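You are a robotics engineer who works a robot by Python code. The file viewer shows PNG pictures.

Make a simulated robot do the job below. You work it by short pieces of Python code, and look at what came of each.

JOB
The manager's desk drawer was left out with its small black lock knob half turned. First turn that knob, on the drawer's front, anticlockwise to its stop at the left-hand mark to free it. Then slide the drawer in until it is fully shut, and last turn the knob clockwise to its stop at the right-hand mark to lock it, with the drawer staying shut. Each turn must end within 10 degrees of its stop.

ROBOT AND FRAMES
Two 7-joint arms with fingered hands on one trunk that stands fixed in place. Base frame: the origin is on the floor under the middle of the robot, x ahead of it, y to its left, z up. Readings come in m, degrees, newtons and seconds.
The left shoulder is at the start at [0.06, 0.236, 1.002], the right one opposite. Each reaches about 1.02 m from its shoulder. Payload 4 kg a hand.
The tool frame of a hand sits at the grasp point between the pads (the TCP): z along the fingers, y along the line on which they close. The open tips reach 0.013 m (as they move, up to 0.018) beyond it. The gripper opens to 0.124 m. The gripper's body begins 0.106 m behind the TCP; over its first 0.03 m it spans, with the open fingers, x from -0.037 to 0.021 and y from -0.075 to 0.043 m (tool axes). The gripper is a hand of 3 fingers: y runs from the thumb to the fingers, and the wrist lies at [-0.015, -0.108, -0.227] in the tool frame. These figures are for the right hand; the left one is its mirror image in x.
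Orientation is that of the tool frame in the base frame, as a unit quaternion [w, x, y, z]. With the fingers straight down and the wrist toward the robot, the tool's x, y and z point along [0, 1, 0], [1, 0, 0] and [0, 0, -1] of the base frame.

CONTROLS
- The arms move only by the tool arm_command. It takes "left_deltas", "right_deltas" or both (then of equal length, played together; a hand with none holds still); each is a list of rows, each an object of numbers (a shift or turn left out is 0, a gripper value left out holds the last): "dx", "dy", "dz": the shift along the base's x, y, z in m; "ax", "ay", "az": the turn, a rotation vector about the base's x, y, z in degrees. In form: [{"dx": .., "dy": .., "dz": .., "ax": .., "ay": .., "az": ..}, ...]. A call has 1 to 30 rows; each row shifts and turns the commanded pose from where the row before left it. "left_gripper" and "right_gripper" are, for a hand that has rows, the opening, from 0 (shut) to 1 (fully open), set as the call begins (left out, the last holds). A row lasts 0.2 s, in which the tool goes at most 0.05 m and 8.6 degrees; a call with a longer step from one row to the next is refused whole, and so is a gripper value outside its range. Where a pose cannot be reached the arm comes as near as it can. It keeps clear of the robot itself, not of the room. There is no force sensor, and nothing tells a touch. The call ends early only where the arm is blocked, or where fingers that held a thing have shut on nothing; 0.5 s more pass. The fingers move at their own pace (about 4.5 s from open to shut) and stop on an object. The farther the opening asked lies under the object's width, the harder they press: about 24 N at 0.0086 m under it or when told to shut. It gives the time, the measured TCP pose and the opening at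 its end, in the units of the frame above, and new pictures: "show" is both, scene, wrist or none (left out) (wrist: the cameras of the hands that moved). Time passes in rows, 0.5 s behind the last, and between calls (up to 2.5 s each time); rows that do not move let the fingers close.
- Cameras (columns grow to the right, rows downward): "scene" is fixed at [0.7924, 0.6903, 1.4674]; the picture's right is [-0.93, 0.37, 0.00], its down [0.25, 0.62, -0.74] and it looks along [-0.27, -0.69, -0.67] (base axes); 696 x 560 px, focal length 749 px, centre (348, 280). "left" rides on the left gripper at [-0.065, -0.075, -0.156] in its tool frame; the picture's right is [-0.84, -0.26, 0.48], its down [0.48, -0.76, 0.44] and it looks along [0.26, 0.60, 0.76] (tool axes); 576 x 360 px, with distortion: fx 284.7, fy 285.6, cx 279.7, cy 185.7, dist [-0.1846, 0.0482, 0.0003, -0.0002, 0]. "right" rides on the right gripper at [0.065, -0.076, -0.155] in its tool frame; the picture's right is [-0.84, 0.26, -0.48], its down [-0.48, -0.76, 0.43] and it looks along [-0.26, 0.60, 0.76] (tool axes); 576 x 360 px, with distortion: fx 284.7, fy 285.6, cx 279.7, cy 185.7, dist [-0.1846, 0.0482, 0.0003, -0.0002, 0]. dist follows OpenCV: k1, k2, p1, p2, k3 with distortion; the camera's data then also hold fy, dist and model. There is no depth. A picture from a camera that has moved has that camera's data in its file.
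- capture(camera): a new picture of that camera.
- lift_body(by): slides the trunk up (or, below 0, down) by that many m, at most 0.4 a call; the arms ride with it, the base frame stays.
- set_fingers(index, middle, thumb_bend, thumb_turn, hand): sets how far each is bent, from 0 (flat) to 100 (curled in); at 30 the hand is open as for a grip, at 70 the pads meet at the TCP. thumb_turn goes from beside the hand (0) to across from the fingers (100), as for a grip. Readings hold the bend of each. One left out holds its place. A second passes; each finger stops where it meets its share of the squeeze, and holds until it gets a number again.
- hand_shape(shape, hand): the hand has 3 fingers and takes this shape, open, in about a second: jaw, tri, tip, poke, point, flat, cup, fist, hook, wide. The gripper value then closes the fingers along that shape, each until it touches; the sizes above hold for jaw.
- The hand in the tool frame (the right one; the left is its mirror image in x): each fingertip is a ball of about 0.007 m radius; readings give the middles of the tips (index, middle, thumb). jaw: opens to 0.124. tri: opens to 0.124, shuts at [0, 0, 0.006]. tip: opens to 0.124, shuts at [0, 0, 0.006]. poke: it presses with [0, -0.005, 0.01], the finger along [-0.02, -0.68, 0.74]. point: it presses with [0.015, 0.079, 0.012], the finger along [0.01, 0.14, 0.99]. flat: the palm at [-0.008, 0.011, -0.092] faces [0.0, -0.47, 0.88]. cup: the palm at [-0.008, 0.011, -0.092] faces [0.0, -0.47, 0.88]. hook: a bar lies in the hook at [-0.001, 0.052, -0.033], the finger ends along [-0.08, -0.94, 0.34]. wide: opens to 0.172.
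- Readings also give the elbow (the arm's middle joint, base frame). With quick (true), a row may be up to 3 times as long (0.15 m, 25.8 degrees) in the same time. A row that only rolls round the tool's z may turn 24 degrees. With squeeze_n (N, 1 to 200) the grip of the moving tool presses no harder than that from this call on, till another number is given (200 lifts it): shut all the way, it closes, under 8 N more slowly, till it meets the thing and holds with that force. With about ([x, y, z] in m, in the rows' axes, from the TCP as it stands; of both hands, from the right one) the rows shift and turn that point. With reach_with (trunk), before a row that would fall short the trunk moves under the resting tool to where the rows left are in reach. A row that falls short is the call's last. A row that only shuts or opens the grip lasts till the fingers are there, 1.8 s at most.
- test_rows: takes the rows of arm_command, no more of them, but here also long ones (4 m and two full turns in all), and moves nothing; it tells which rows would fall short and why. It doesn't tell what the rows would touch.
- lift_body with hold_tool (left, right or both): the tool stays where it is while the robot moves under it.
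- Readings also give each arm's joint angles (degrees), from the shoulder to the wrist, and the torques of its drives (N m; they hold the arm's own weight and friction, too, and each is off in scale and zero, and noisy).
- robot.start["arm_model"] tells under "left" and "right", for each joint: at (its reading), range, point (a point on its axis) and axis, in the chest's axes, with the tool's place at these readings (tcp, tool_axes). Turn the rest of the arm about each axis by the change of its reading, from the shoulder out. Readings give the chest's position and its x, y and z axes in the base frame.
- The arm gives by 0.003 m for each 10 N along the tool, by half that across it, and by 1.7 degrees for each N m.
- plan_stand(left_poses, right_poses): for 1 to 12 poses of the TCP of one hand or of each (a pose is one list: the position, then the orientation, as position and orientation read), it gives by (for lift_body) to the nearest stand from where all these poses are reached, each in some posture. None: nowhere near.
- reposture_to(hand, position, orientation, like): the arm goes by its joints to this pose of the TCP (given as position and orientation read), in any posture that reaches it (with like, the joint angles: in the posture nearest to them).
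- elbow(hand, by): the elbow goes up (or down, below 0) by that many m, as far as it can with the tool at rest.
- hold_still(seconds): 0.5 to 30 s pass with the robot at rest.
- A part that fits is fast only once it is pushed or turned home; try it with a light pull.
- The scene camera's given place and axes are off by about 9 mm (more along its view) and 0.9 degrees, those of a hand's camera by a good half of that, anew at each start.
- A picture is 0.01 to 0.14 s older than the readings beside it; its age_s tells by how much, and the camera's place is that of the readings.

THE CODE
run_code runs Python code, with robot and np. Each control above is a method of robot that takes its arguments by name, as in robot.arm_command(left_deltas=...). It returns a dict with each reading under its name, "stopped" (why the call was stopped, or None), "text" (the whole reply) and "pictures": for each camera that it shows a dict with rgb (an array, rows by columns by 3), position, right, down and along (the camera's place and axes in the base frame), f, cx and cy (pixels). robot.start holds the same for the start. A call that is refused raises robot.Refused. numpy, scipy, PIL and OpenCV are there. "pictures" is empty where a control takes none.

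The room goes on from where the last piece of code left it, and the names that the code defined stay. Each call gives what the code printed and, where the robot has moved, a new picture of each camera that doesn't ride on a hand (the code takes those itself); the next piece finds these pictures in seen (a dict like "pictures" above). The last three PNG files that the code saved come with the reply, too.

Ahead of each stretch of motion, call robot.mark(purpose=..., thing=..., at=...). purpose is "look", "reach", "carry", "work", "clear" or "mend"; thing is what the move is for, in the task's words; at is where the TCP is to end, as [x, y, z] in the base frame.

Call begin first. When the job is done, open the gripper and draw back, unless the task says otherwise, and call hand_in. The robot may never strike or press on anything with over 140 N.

Request:
begin()

```text
The code runs in /workdir/runs/start0.
clock: 0.0
left_position: [0.5856, 0.4321, 0.9734]
left_orientation: [-0.001, 0.707, 0.707, -0.001]
left_gripper_width: 0.1236
left_shape: jaw
left_bend: [30.0, 30.0, 30.0, 98.0]
left_fingertips: [[-0.0077, 0.0689, 0.0058], [0.0091, 0.069, 0.0057], [-0.0004, -0.0695, 0.001]]
left_joint angles: [8.1, 6.8, -9.9, 109.8, -9.0, 22.6, -17.2]
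left_joint torques: [-3.81, -12.91, 4.16, -9.54, 0.27, -0.53, 0.09]
left_elbow: [0.1407, 0.3875, 1.3616]
right_position: [0.5658, -0.0754, 1.0631]
right_orientation: [-0.001, 0.707, 0.707, 0.0]
right_gripper_width: 0.1237
right_shape: jaw
right_bend: [30.0, 30.0, 30.0, 98.0]
right_fingertips: [[0.0078, 0.0694, 0.0043], [-0.0091, 0.0692, 0.0051], [0.0007, -0.0691, 0.0019]]
right_joint angles: [-23.9, 12.3, 7.7, 108.8, -52.4, 45.9, 57.8]
right_joint torques: [-3.45, -12.3, 2.98, -7.75, -0.48, -0.51, -0.04]
right_elbow: [0.1689, -0.3126, 1.3773]
trunk travel left (down, up): [-0.365, 0.225]
chest position: [0.0018, 0.0009, 1.0015]
chest axes: [[1.0, 0.0004, -0.0015], [-0.0004, 1.0, -0.0006], [0.0015, 0.0006, 1.0]]
at 0 s; pictures: scene
```

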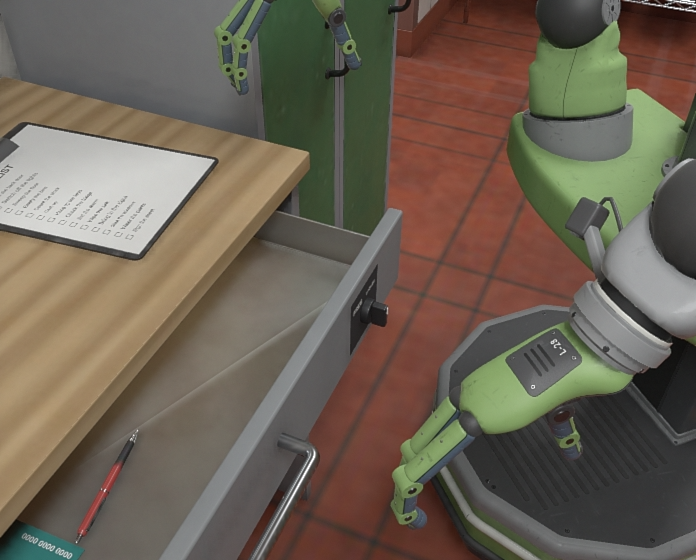

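```python
from PIL import Image
import json
print(robot.start.keys())
print(robot.start['arm_model'])
P={}
for c in ['scene','left','right']:
    r=robot.capture(camera=c)
    p=r['pictures'][c]; P[c]=p
    print(c,{k:v for k,v in p.items() if k!='rgb'})
    im=Image.fromarray(p['rgb']); im=im.resize((im.width*2,im.height*2),Image.LANCZOS); im.save(f'{c}0.png')
```

```text
dict_keys(['stopped', 'text', 'clock', 'left_position', 'left_orientation', 'left_gripper_width', 'left_shape', 'left_bend', 'left_fingertips', 'left_joint angles', 'left_joint torques', 'left_elbow', 'right_position', 'right_orientation', 'right_gripper_width', 'right_shape', 'right_bend', 'right_fingertips', 'right_joint angles', 'right_joint torques', 'right_elbow', 'trunk travel left (down, up)', 'chest position', 'chest axes', 'pictures', 'arm_model'])
{'left': {'at': [8.12, 6.77, -9.88, 109.79, -8.99, 22.6, -17.23], 'range': [[-129.0, 129.0], [-84.0, 118.0], [-147.0, 147.0], [2.0, 147.0], [-164.0, 164.0], [-115.0, 115.0], [-172.0, 172.0]], 'point': [[0.0587, 0.1761, -0.1612], [0.0585, 0.235, 0.0005], [0.0722, 0.2774, 0.1112], [0.1414, 0.3862, 0.3609], [0.2592, 0.4162, 0.3312], [0.4738, 0.4452, 0.2012], [0.5161, 0.4452, 0.1454]], 'axis': [[-0.0014, 0.3423, 0.9396], [-0.1407, 0.9302, -0.3391], [-0.1152, -0.3556, -0.9275], [-0.3074, 0.9007, -0.3071], [-0.8498, -0.1145, 0.5146], [-0.2366, 0.9551, -0.1782], [-0.6034, -0.0007, 0.7974]], 'slides': [False, False, False, False, False, False, False], 'tcp': [0.5819, 0.4302, -0.0253], 'tool_axes': [[-0.0004, 1.0, 0.0006], [1.0, 0.0004, 0.002], [0.002, 0.0006, -1.0]]}, 'right': {'at': [-23.89, 12.34, 7.69, 108.77, -52.39, 45.85, 57.85], 'range': [[-129.0, 129.0], [-84.0, 118.0], [-147.0, 147.0], [2.0, 147.0], [-164.0, 164.0], [-115.0, 115.0], [-172.0, 172.0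]], 'point': [[0.0587, -0.1771, -0.1614], [0.0585, -0.2362, 0.0002], [0.0816, -0.2665, 0.1132], [0.1682, -0.3155, 0.3761], [0.272, -0.2456, 0.3725], [0.455, -0.0921, 0.2905], [0.4973, -0.092, 0.2347]], 'axis': [[0.0014, 0.3435, -0.9392], [-0.4054, 0.8587, 0.3134], [0.1939, -0.2543, 0.9475], [-0.5212, 0.7915, 0.3191], [0.7245, 0.608, -0.3247], [-0.6754, 0.5322, -0.5105], [0.6034, 0.0007, -0.7975]], 'slides': [False, False, False, False, False, False, False], 'tcp': [0.563, -0.0768, 0.064], 'tool_axes': [[-0.0004, 1.0, 0.0006], [1.0, 0.0004, 0.002], [0.002, 0.0006, -1.0]]}}
scene {'position': array([0.7924, 0.6903, 1.4674]), 'right': array([-0.9299,  0.3678,  0.    ]), 'down': array([ 0.2469,  0.6244, -0.741 ]), 'along': array([-0.2725, -0.6891, -0.6715]), 'f': 749.2, 'cx': 348.0, 'cy': 280.0, 'age_s': 0.121}
left {'position': array([0.5092, 0.3668, 1.1299]), 'right': array([-0.2556, -0.8383, -0.4817]), 'down': array([-0.7615,  0.4816, -0.434 ]), 'along': array([ 0.5957,  0.2559, -0.7613]), 'f': 284.7, 'cx': 279.7, 'cy': 185.7, 'fy': 285.6, 'dist': array([-0.1846,  0.0482,  0.0003, -0.0002,  0.    ]), 'model': 'radial', 'age_s': 0.103}
right {'position': array([ 0.4903, -0.0107,  1.2195]), 'right': array([ 0.2594, -0.8363,  0.4832]), 'down': array([-0.7592, -0.4858, -0.4333]), 'along': array([ 0.597 , -0.2545, -0.7607]), 'f': 284.7, 'cx': 279.7, 'cy': 185.7, 'fy': 285.6, 'dist': array([-0.1846,  0.0482,  0.0003, -0.0002,  0.    ]), 'model': 'radial', 'age_s': 0.127}
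at 0 s; pictures: scene0.png, left0.png, right0.png
```

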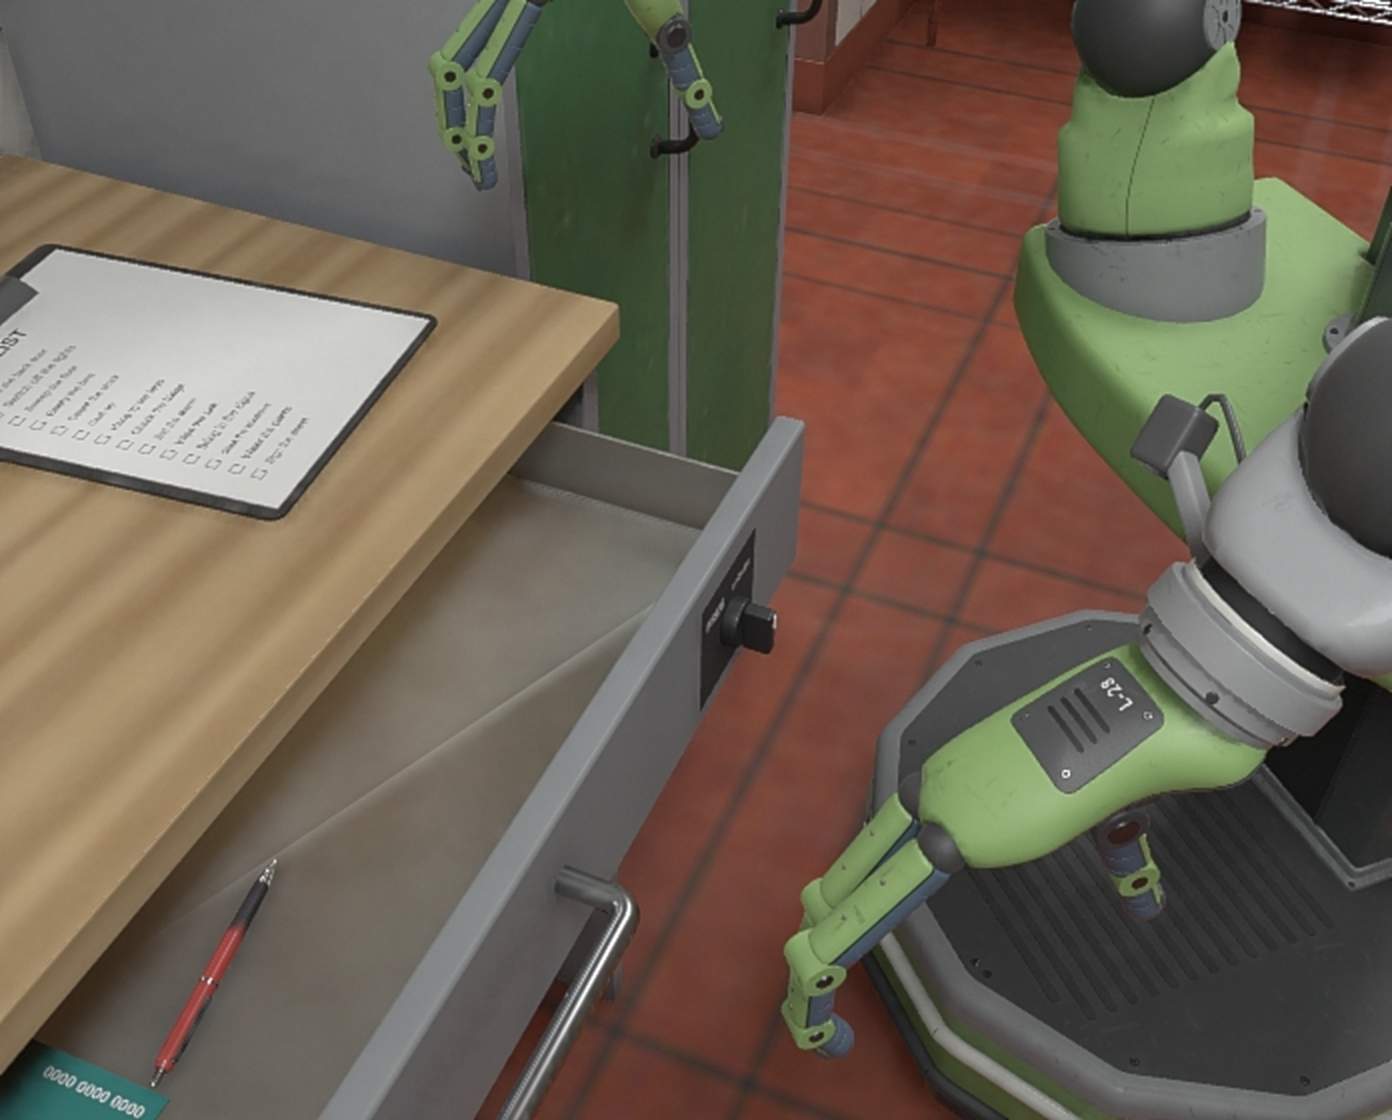

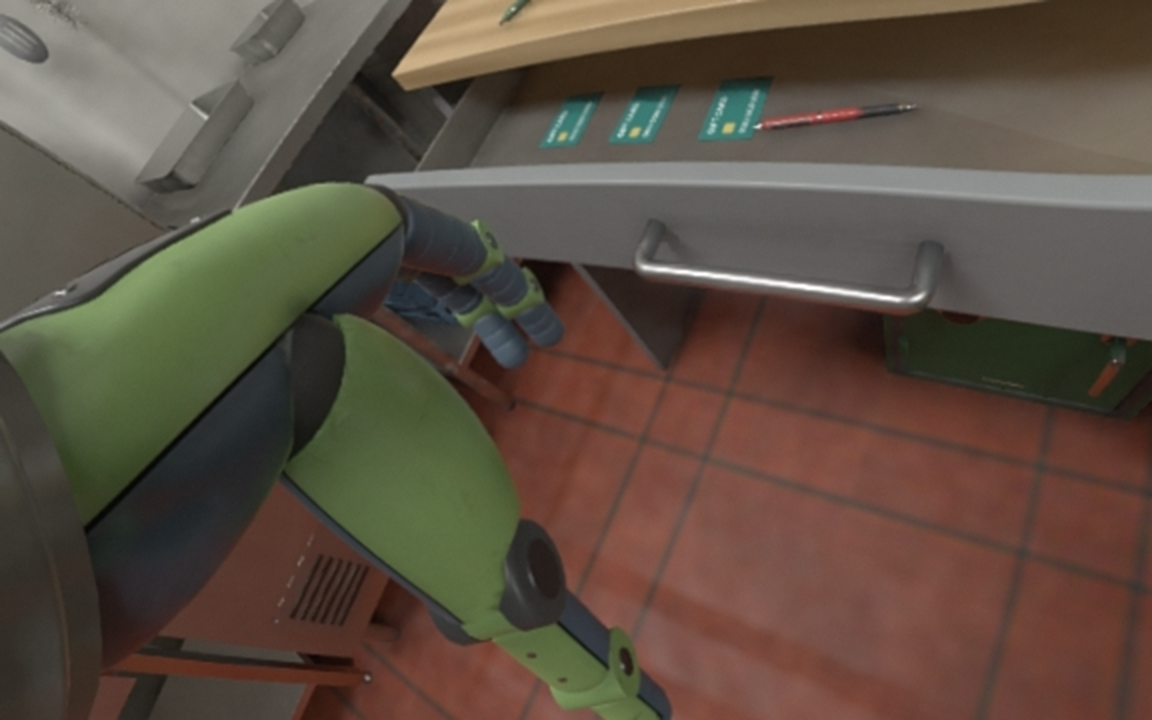

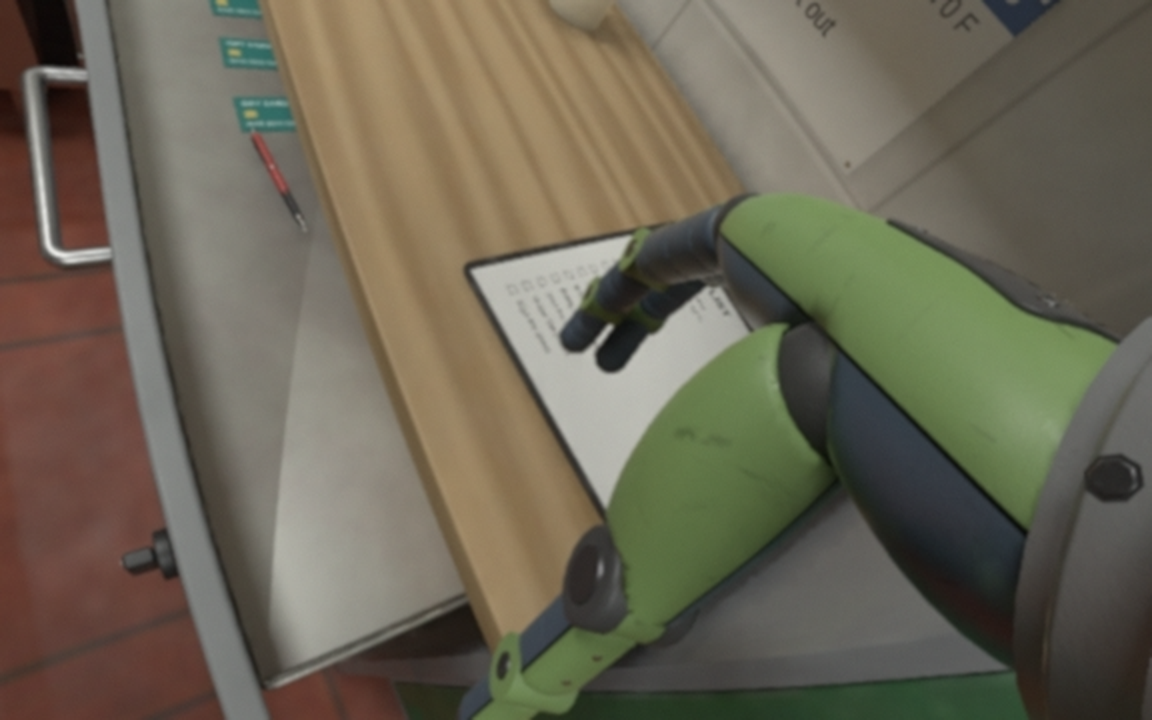

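```python
import cv2
from PIL import ImageDraw
def crop(p,x0,y0,x1,y1,s,name,gain=1.0,grid=10,gamma=1.0):
    a=p['rgb'][y0:y1,x0:x1].astype(float)/255
    a=np.clip((a**gamma)*gain,0,1)*255
    im=Image.fromarray(a.astype(np.uint8)).resize(((x1-x0)*s,(y1-y0)*s),Image.BICUBIC)
    d=ImageDraw.Draw(im)
    if grid:
        for x in range((x0+grid-1)//grid*grid,x1,grid):
            X=(x-x0+0.5)*s; d.line([X,0,X,8],fill=(255,255,0)); d.text((X+2,8),str(x),fill=(255,255,0))
            for y in range((y0+grid-1)//grid*grid,y1,grid):
                Y=(y-y0+0.5)*s; d.ellipse([X-1,Y-1,X+1,Y+1],fill=(0,255,255))
        for y in range((y0+grid-1)//grid*grid,y1,grid):
            Y=(y-y0+0.5)*s; d.line([0,Y,8,Y],fill=(255,255,0)); d.text((10,Y-4),str(y),fill=(255,255,0))
    im.save(name)
def ray(p,u,v):
    if 'dist' in p:
        K=np.array([[p['f'],0,p['cx']],[0,p['fy'],p['cy']],[0,0,1]])
        x,y=cv2.undistortPointsIter(np.array([[[u,v]]],float),K,np.array(p['dist'],float),None,None,(3,100,1e-9))[0,0]
    else:
        x,y=(u-p['cx'])/p['f'],(v-p['cy'])/p['f']
    d=np.array(p['along'])+x*np.array(p['right'])+y*np.array(p['down'])
    return np.array(p['position']),d/np.linalg.norm(d)
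def proj(p,X):
    d=np.array(X)-p['position']; z=d@p['along']; x=d@p['right']/z; y=d@p['down']/z
    if 'dist' in p:
        k1,k2,p1,p2,k3=p['dist']; r2=x*x+y*y; g=1+k1*r2+k2*r2*r2+k3*r2**3
        x,y=x*g+2*p1*x*y+p2*(r2+2*x*x), y*g+p1*(r2+2*y*y)+2*p2*x*y
        return np.array([p['cx']+p['f']*x,p['cy']+p['fy']*y])
    return np.array([p['cx']+p['f']*x,p['cy']+p['f']*y])
def tri(*obs):
    A=np.zeros((3,3));b=np.zeros(3);rs=[]
    for p,u,v in obs:
        o,d=ray(p,u,v);M=np.eye(3)-np.outer(d,d);A+=M;b+=M@o;rs.append((o,M))
    X=np.linalg.solve(A,b)
    return X,[round(float(np.linalg.norm(M@(X-o))),4) for o,M in rs]
crop(P['scene'],335,250,410,365,10,'a.png',gamma=0.7)
crop(P['right'],45,245,125,315,12,'b.png',gamma=0.7)
crop(P['scene'],240,130,420,290,6,'c.png',gamma=0.8)
```

```text
at 0 s; pictures: a.png, b.png, c.png
```

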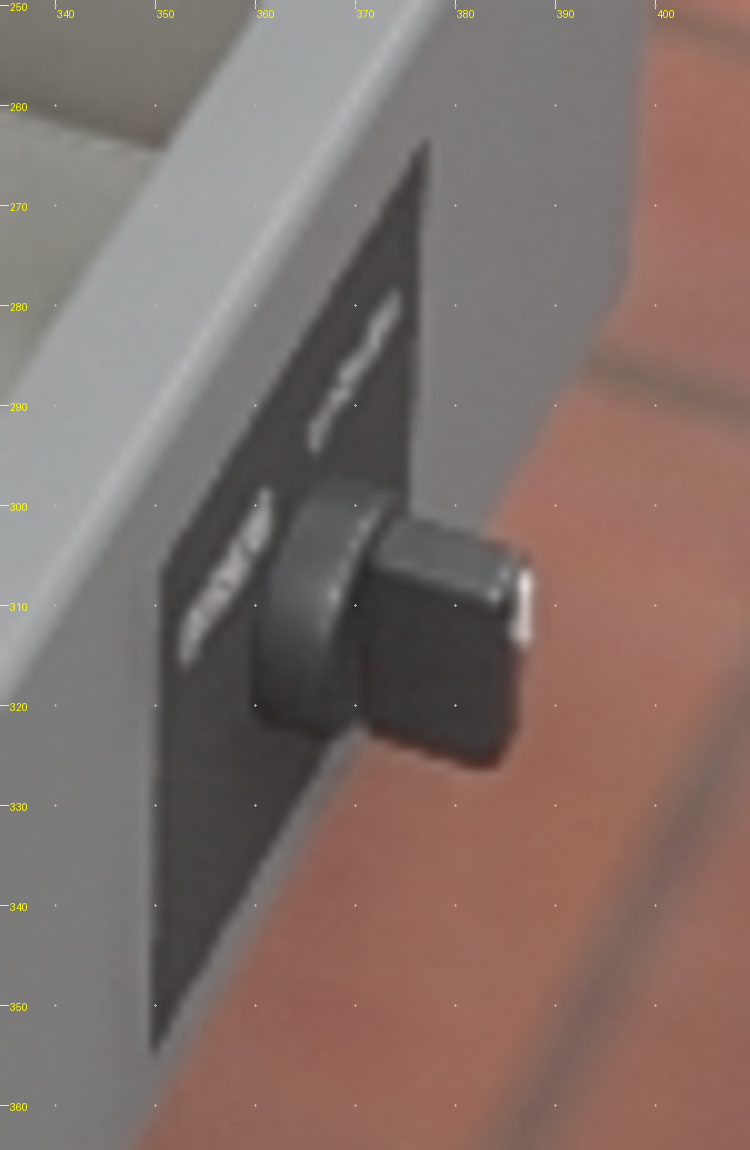

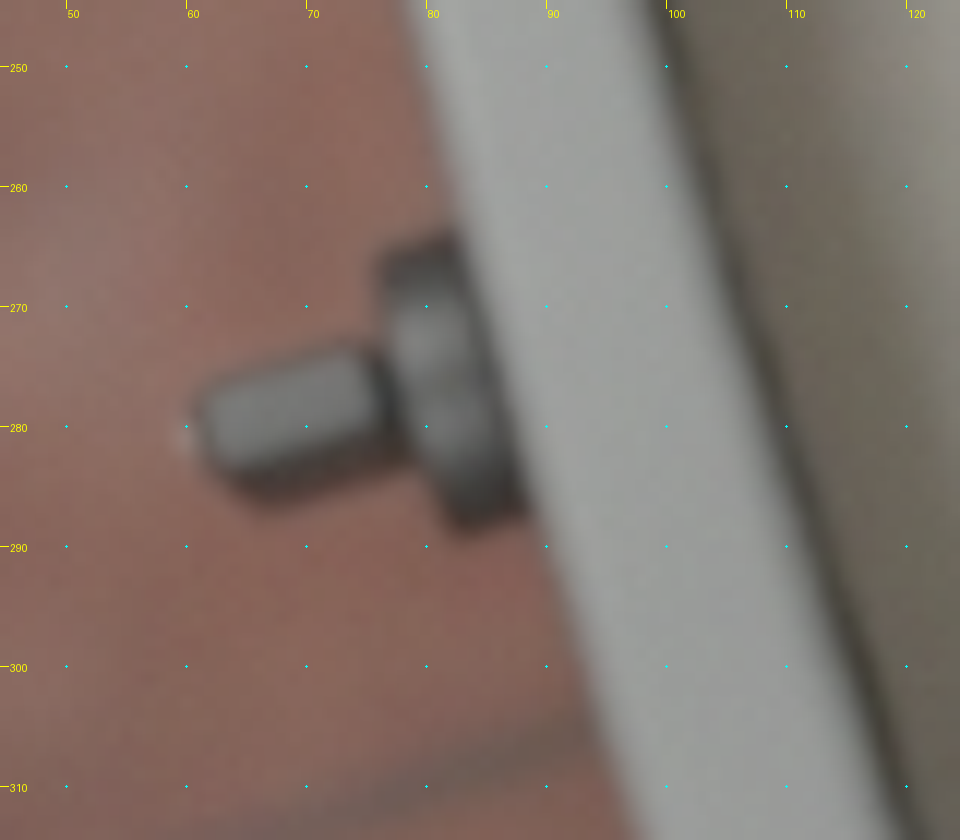

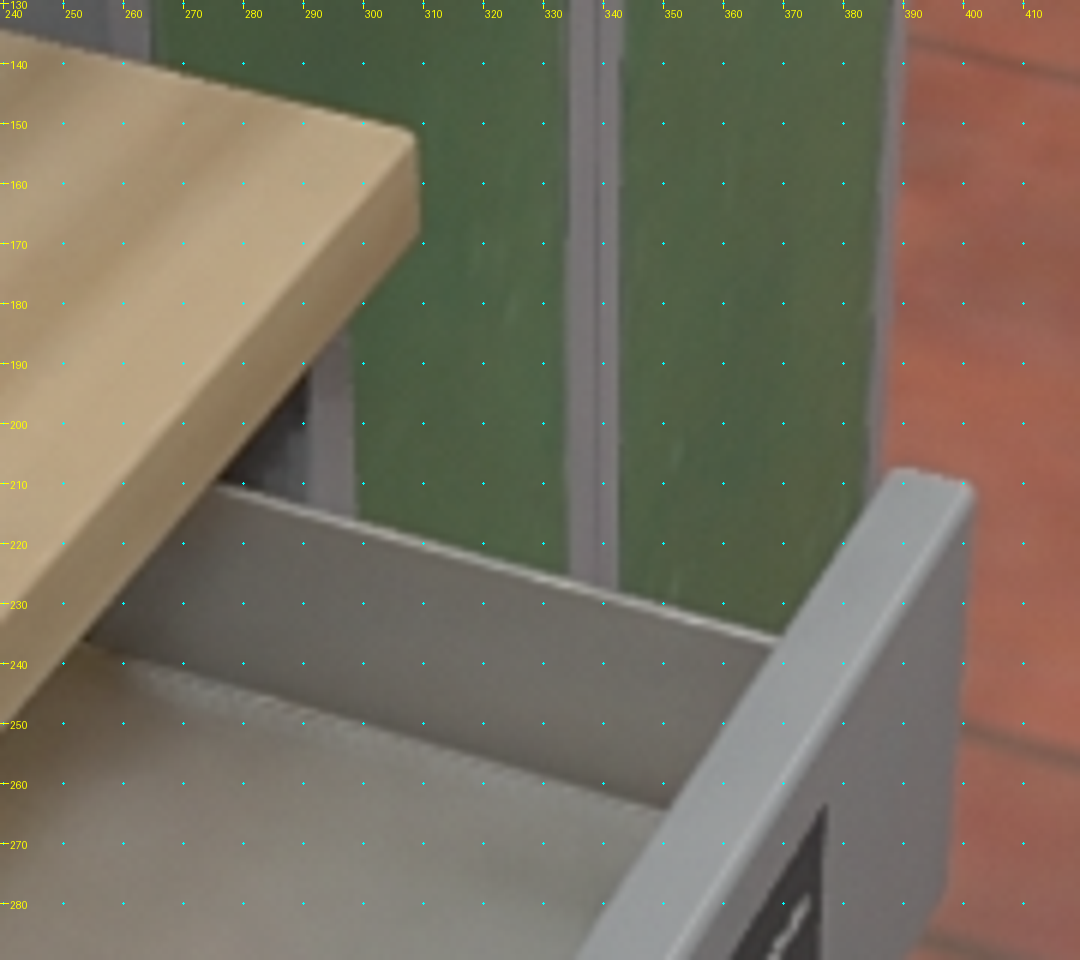

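```python
S,L,R=P['scene'],P['left'],P['right']
np.set_printoptions(precision=4,suppress=True)
print('wing top front',tri((S,386,307),(R,61.5,280)))
print('wing top rear',tri((S,372.5,303.5),(R,75.5,277)))
crop(S,20,410,340,560,4,'a.png',gamma=0.8)
crop(R,0,0,260,160,5,'b.png',gamma=0.8)
crop(L,300,20,500,170,6,'c.png',gamma=0.8)
```

```text
wing top front (array([0.5083, 0.0814, 0.8141]), [0.0072, 0.0072])
wing top rear (array([0.5199, 0.0687, 0.8131]), [0.006, 0.006])
at 0 s; pictures: a.png, b.png, c.png
```

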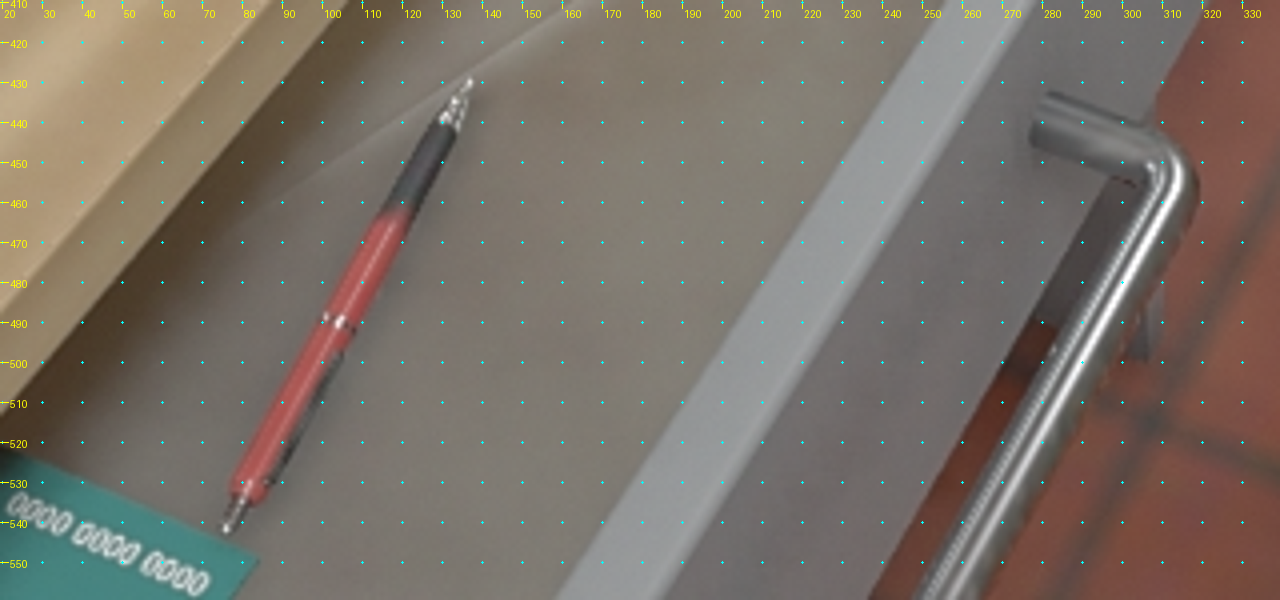

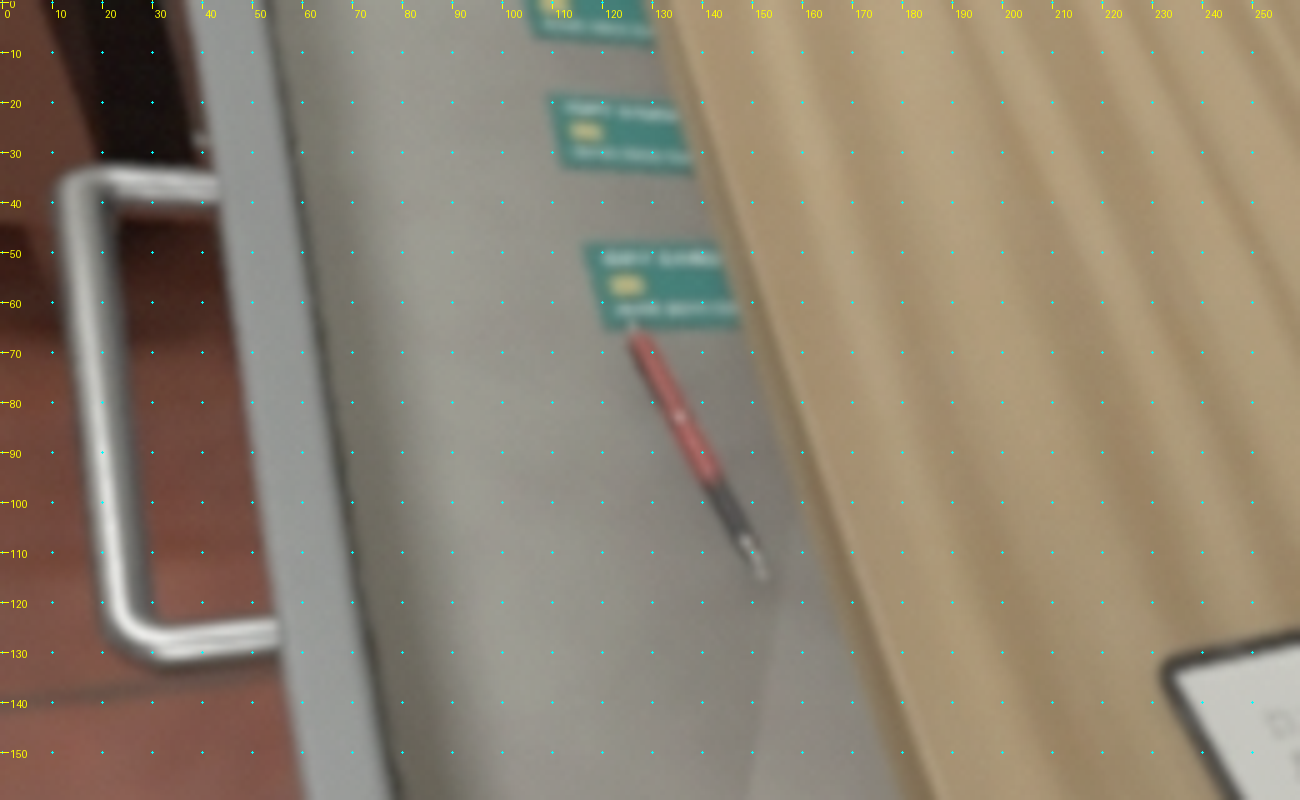

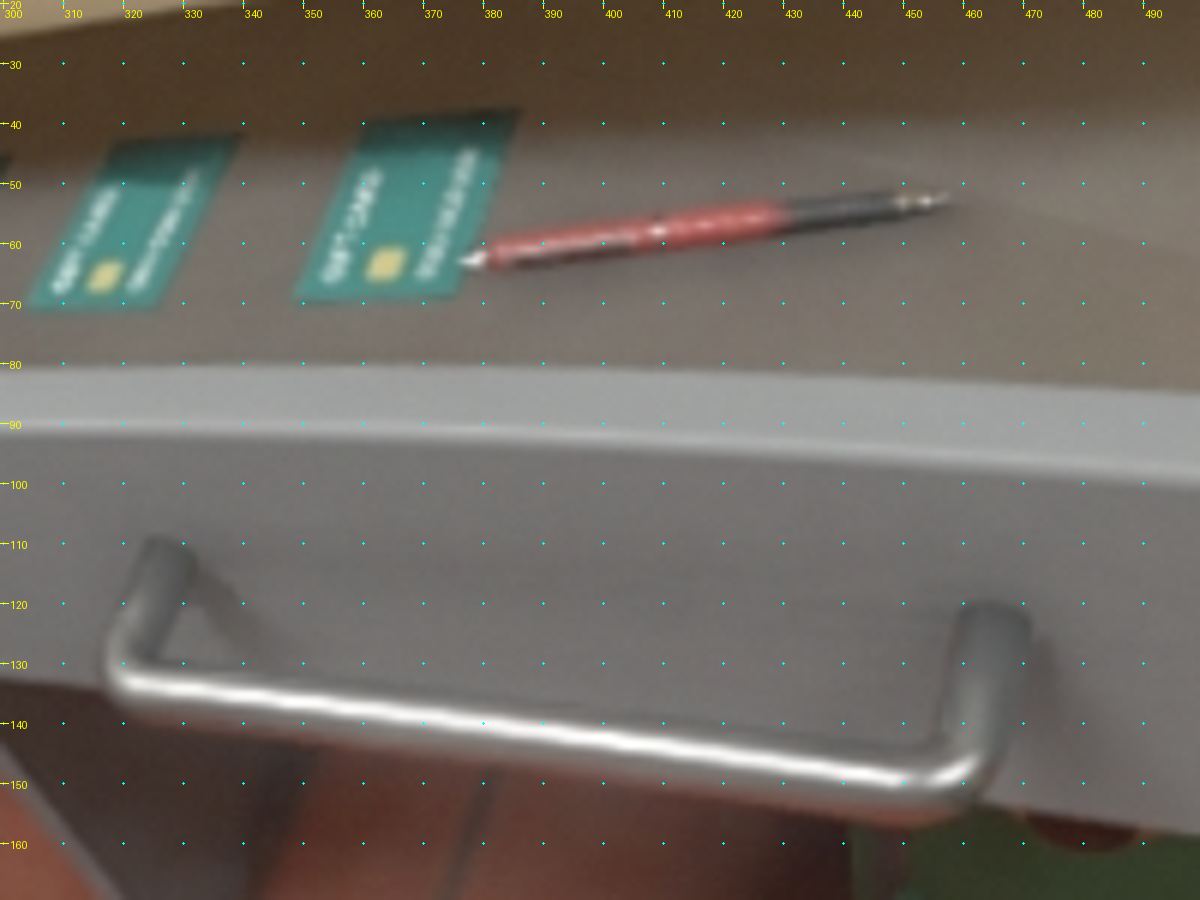

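```python
from scipy.spatial.transform import Rotation as Rot
def Rq(q): return Rot.from_quat([q[1],q[2],q[3],q[0]])
def qR(r):
    q=r.as_quat(); return [float(q[3]),float(q[0]),float(q[1]),float(q[2])]
st=robot.start
def tips(r,h): return np.array(r[h+'_position'])+Rq(r[h+'_orientation']).apply(np.array(r[h+'_fingertips']))
for h,c in(('left',L),('right',R)):
    for t in tips(st,h): print(h,t,proj(S,t),proj(c,t))
def multi(items,name):
    ims=[]
    for it in items:
        crop(*it[:6],'/tmp/t.png',**(it[6] if len(it)>6 else dict(gamma=0.7))); ims.append(Image.open('/tmp/t.png').copy())
    W=sum(i.width for i in ims);H=max(i.height for i in ims)
    o=Image.new('RGB',(W,H));x=0
    for i in ims:o.paste(i,(x,0));x+=i.width
    o.save(name)
multi([(S,215,55,265,105,8),(S,330,30,380,80,8),(S,385,485,435,535,8),(S,550,420,600,470,8)],'a.png')
multi([(L,230,135,295,195,10),(R,270,140,335,200,10)],'b.png')
```

```text
left [0.6545 0.4244 0.9674] [388.9904 509.4021] [270.6634 170.0098]
left [0.6546 0.4412 0.9675] [398.2361 528.6713] [253.2889 180.23  ]
left [0.5161 0.4317 0.9726] [554.9743 455.1771] [316.3965 362.8923]
right [ 0.6352 -0.0676  1.0587] [229.6973  93.3052] [289.2204 169.4763]
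right [ 0.635  -0.0845  1.0579] [226.0968  87.2031] [306.0604 180.7305]
right [ 0.4967 -0.0747  1.0613] [342.5606  67.4752] [239.8832 363.6725]
at 0 s; pictures: a.png, t.png, b.png
```

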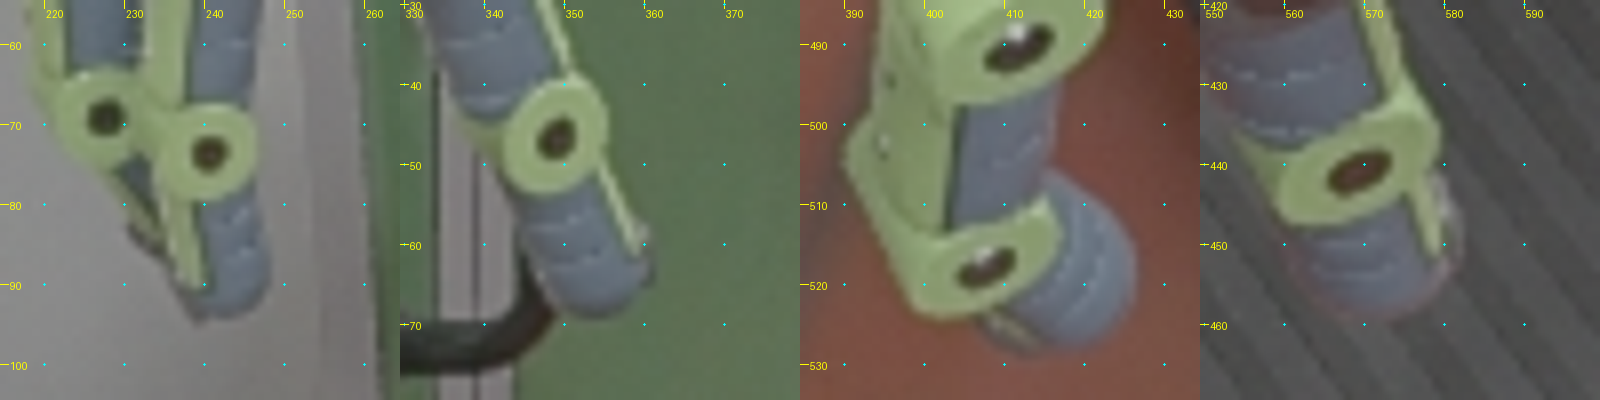

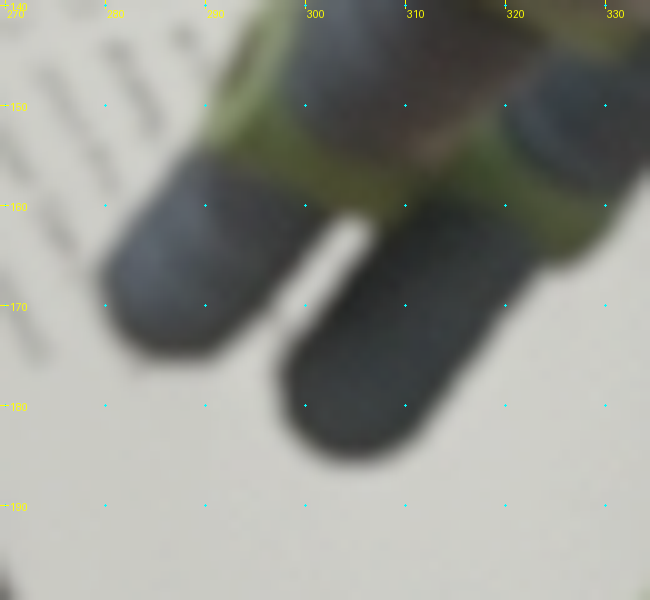

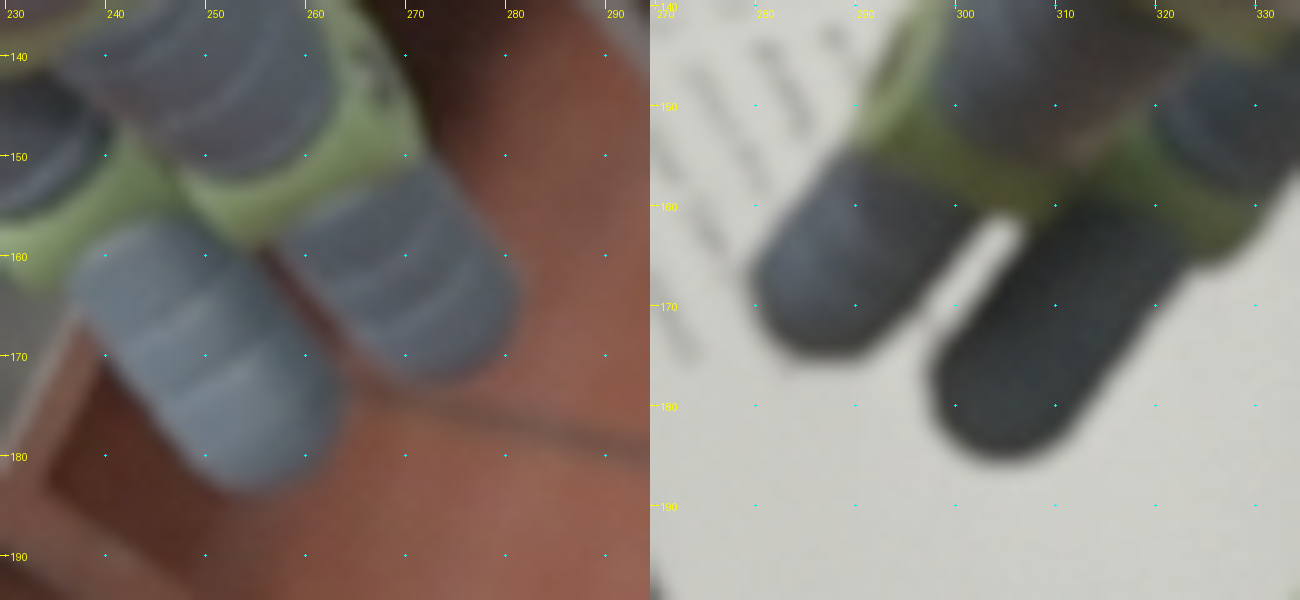

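```python
from scipy.optimize import least_squares
def corr(p,c):
    # c: rotation (cam axes, rad) and shift (cam axes)
    B=np.array([p['right'],p['down'],p['along']]).T
    U,_,Vt=np.linalg.svd(B);B=U@Vt
    B2=B@Rot.from_rotvec(c[:3]).as_matrix()
    q=dict(p);q['position']=np.array(p['position'])+B@c[3:6];q['right'],q['down'],q['along']=B2.T
    return q
tl,tr=tips(st,'left'),tips(st,'right')
known=[('S',tr[0],(242.3,88.5)),('S',tr[2],(354,63.2)),('S',tl[1],(417,518.5)),('S',tl[2],(571.5,450.5)),
 ('L',tl[0],(273.3,164.5)),('L',tl[1],(255.8,175.5)),('R',tr[0],(287.5,167.5)),('R',tr[1],(305,177.7))]
pts={'pentip':dict(S=(137,429.5),R=(152.3,115),L=(457.5,52.3)),
'penrb':dict(S=(118.5,463),R=(142,96),L=(430.5,55)),
'penring':dict(S=(103.5,489.5),R=(135.3,82.8),L=(409,57.7)),
'penend':dict(S=(75.7,542),R=(125.8,64),L=(376,63)),
'card':dict(S=(84,549.5),R=(120.5,65.5),L=(375.5,69)),
'card2':dict(R=(116,48),L=(348.5,69.5)),
'card3':dict(R=(112,33),L=(325.5,71)),'card4':dict(R=(108.7,18),L=(303.7,70.5)),
'h1':dict(S=(312,452),R=(26.5,127),L=(459.5,149)),'h2':dict(R=(16,37),L=(321,132)),
'clip':dict(S=(141,259),R=(232,133)),
'wf':dict(S=(386,307),R=(61.5,280)),'wr':dict(S=(372.5,303.5),R=(75.5,277))}
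names=list(pts)
C0=dict(S=S,L=L,R=R)
def cams(x): return {k:corr(C0[k],x[6*i:6*i+6]) for i,k in enumerate('SLR')}
def prior(x):
    return np.r_[x[0:3]/np.radians(.6),x[3:6]/np.array([.005,.005,.009]),x[6:9]/np.radians(.35),x[9:12]/.003,x[12:15]/np.radians(.35),x[15:18]/.003]
def res(x):
    C=cams(x);r=[prior(x)]
    for k,X,uv in known:r.append((proj(C[k],X)-uv)/1.2)
    for i,n in enumerate(names):
        for k,uv in pts[n].items(): r.append((proj(C[k],x[18+3*i:21+3*i])-uv)/(2 if n[0]=='h' else .8))
    return np.concatenate(r)
x0=np.r_[np.zeros(18),np.concatenate([tri(*[(C0[k],*uv) for k,uv in pts[n].items()])[0] for n in names])]
so=least_squares(res,x0);x=so.x
print(so.cost,len(so.fun));print(np.degrees(x[0:3]),x[3:6],np.degrees(x[6:9]),x[9:12],np.degrees(x[12:15]),x[15:18])
for i,n in enumerate(names):print(n,x[18+3*i:21+3*i])
print(so.fun.round(1))
C=cams(x);xb=x.copy()
def onz(p,u,v,z):
    o,d=ray(p,u,v);return o+d*(z-o[2])/d[2]
for z in (0.85,):
    a,b=onz(C['S'],388,208,z),onz(C['S'],158,559,z);print(a,b,np.degrees(np.arctan2(*(b-a)[[0,1]])))
    a,b=onz(C['S'],308,152,z),onz(C['S'],20,481,z);print(a,b,np.degrees(np.arctan2(*(b-a)[[0,1]])))
    a,b=onz(C['S'],369,236.5,z),onz(C['S'],276,210.5,z);print(a,b,np.degrees(np.arctan2(*(b-a)[[1,0]])))
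```

```text
15.95433923748628 98
[-0.0998 -0.2262 -0.0737] [-0.0109  0.0042 -0.0021] [-0.0623  0.1732  0.1427] [-0.0025  0.0037 -0.0012] [0.1204 0.225  0.422 ] [0.0001 0.0022 0.    ]
pentip [0.8408 0.1247 0.7695]
penrb [0.8665 0.1625 0.771 ]
penring [0.8862 0.1915 0.7724]
penend [0.9212 0.2389 0.7685]
card [0.9153 0.2463 0.7626]
card2 [0.953  0.2849 0.763 ]
card3 [0.9893 0.3218 0.7614]
card4 [1.0263 0.3582 0.7641]
h1 [0.6726 0.2488 0.8057]
h2 [0.8113 0.3874 0.804 ]
clip [ 0.7887 -0.022   0.8916]
wf [0.516  0.0795 0.807 ]
wr [0.5276 0.0668 0.8056]
[-0.2 -0.4 -0.1 -2.2  0.8 -0.2 -0.2  0.5  0.4 -0.8  1.2 -0.4  0.3  0.6
  1.2  0.   0.7  0.   0.5  0.   0.9 -0.2 -1.1  1.8 -0.3 -1.9 -0.3  0.6
 -0.2 -0.   0.2 -0.2 -0.2  0.6  0.   0.6  0.1 -1.1  1.2  0.1  0.4 -0.2
  0.8  0.  -0.8  0.3  0.4  0.3  0.5 -0.1 -0.1 -0.4 -0.1  0.1 -0.3 -0.3
  0.6 -0.   0.  -0.1  0.1  0.1 -0.3  0.   0.  -0.   0.   0.  -0.1  0.1
 -0.1 -0.1  0.1 -0.3  0.2  0.2  0.2 -0.2 -0.   0.7 -0.7 -0.4 -0.1  0.1
 -0.1 -0.1 -0.6 -0.5 -0.9  0.5 -0.8 -0.  -0.5  0.4  0.5  0.   0.4 -0.3]
[ 0.4545 -0.0567  0.85  ] [0.8428 0.334  0.85  ] 44.827276643205266
[ 0.5103 -0.2291  0.85  ] [0.9494 0.2088 0.85  ] 45.07958628356561
[ 0.5023 -0.0091  0.85  ] [ 0.5985 -0.1073  0.85  ] -45.59566939025093
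at 0 s; pictures: none, as the robot has not moved
```

```python
# average several standing pictures for less grain
def avg(c,n=6):
    ps=[robot.capture(camera=c)['pictures'][c] for _ in range(n)]
    q=dict(ps[-1]);q['rgb']=np.mean([p['rgb'].astype(float) for p in ps],0).round().astype(np.uint8);return q
Sa,La,Ra=avg('scene'),avg('left'),avg('right')
n=np.array([1,-1,0])/2**.5;u=np.array([1,1,0])/2**.5;ez=np.array([0,0,1.])
def D(X):return np.array([X@n,X@u,X[2]])
def W(a,b,c):return a*n+b*u+c*ez
def onpl(p,uu,v,N,c):
    o,d=ray(p,uu,v);return o+d*(c-o@N)/(d@N)
for i,nm in enumerate(names):print(nm,D(xb[18+3*i:21+3*i]))
for a in (0.334,0.338,0.342):
    print('front',a)
    for nm,uv in dict(pTL=(350.7,306),pTR=(377.3,263),pBL=(349.5,355.5),dTR=(402,210.5),dBR=(397.3,278),top=(356,285)).items():print(nm,D(onpl(C['S'],*uv,n,a)))
    print('R top front',D(onpl(C['R'],82,262,n,a)),D(onpl(C['R'],50,90,n,a)),'L',D(onpl(C['L'],400,93,n,a)),D(onpl(C['L'],490,157,n,a)))
for z in (.88,.885,.89):
    print(z,D(onz(C['S'],308.5,152,z)),D(onz(C['S'],20,481,z)),D(onz(C['L'],196,37,z)),D(onz(C['R'],170,120,z)))
def rect(p,rgb,a,u0,u1,z0,z1,s=0.0002):
    us=np.arange(u0,u1,-s);zs=np.arange(z0,z1,-s);U,Z=np.meshgrid(us,zs)
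    X=a*n+U[...,None]*u+Z[...,None]*ez
    uv=proj(p,X.reshape(-1,3)).reshape(2,*U.shape).astype(np.float32)
    return cv2.remap(rgb,uv[0],uv[1],cv2.INTER_CUBIC)
Image.fromarray((255*(rect(C['S'],Sa['rgb'],.338,.5,.34,.86,.72)/255)**.7).astype(np.uint8)).save('a.png')
crop(La,170,0,400,200,5,'b.png',gamma=0.6,grid=20)
crop(Ra,100,260,330,360,5,'c.png',gamma=0.6,grid=20)
```

```text
pentip [0.5063 0.6827 0.7695]
penrb [0.4978 0.7277 0.771 ]
penring [0.4913 0.762  0.7724]
penend [0.4825 0.8203 0.7685]
card [0.473  0.8214 0.7626]
card2 [0.4725 0.8753 0.763 ]
card3 [0.472  0.9271 0.7614]
card4 [0.4725 0.979  0.7641]
h1 [0.2997 0.6516 0.8057]
h2 [0.2997 0.8476 0.804 ]
clip [0.5733 0.5421 0.8916]
wf [0.3086 0.4211 0.807 ]
wr [0.3259 0.4203 0.8056]
front 0.334
pTL [0.334  0.4722 0.8445]
pTR [0.334  0.3879 0.845 ]
pBL [0.334  0.4759 0.7608]
dTR [0.334  0.3025 0.8686]
dBR [0.334  0.3059 0.7514]
top [0.334  0.4565 0.8652]
R top front [0.334  0.4568 0.7203] [0.334  0.8294 0.6926] L [0.334  0.725  0.8584] [0.334  0.6132 0.7402]
front 0.338
pTL [0.338  0.463  0.8347]
pTR [0.338  0.3774 0.8352]
pBL [0.338  0.4667 0.7497]
dTR [0.338  0.2906 0.8592]
dBR [0.338  0.294  0.7401]
top [0.338  0.4471 0.8557]
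R top front [0.338  0.4328 0.8202] [0.338  0.7306 0.7981] L [0.338  0.7267 0.8539] [0.338  0.6131 0.7337]
front 0.342
pTL [0.342  0.4538 0.8249]
pTR [0.342  0.3668 0.8254]
pBL [0.342  0.4575 0.7386]
dTR [0.342  0.2787 0.8498]
dBR [0.342  0.2822 0.7289]
top [0.342  0.4376 0.8462]
R top front [0.342  0.4088 0.9202] [0.342  0.6319 0.9036] L [0.342  0.7285 0.8493] [0.342  0.613  0.7271]
0.88 [0.5006 0.2403 0.88  ] [0.5021 0.8306 0.88  ] [0.5042 1.265  0.88  ] [0.4916 0.5845 0.88  ]
0.885 [0.497  0.2473 0.885 ] [0.4985 0.8325 0.885 ] [0.496  1.2521 0.885 ] [0.4896 0.5809 0.885 ]
0.89 [0.4934 0.2543 0.89  ] [0.4949 0.8344 0.89  ] [0.4879 1.2393 0.89  ] [0.4875 0.5772 0.89  ]
at 0 s; pictures: a.png, b.png, c.png
```

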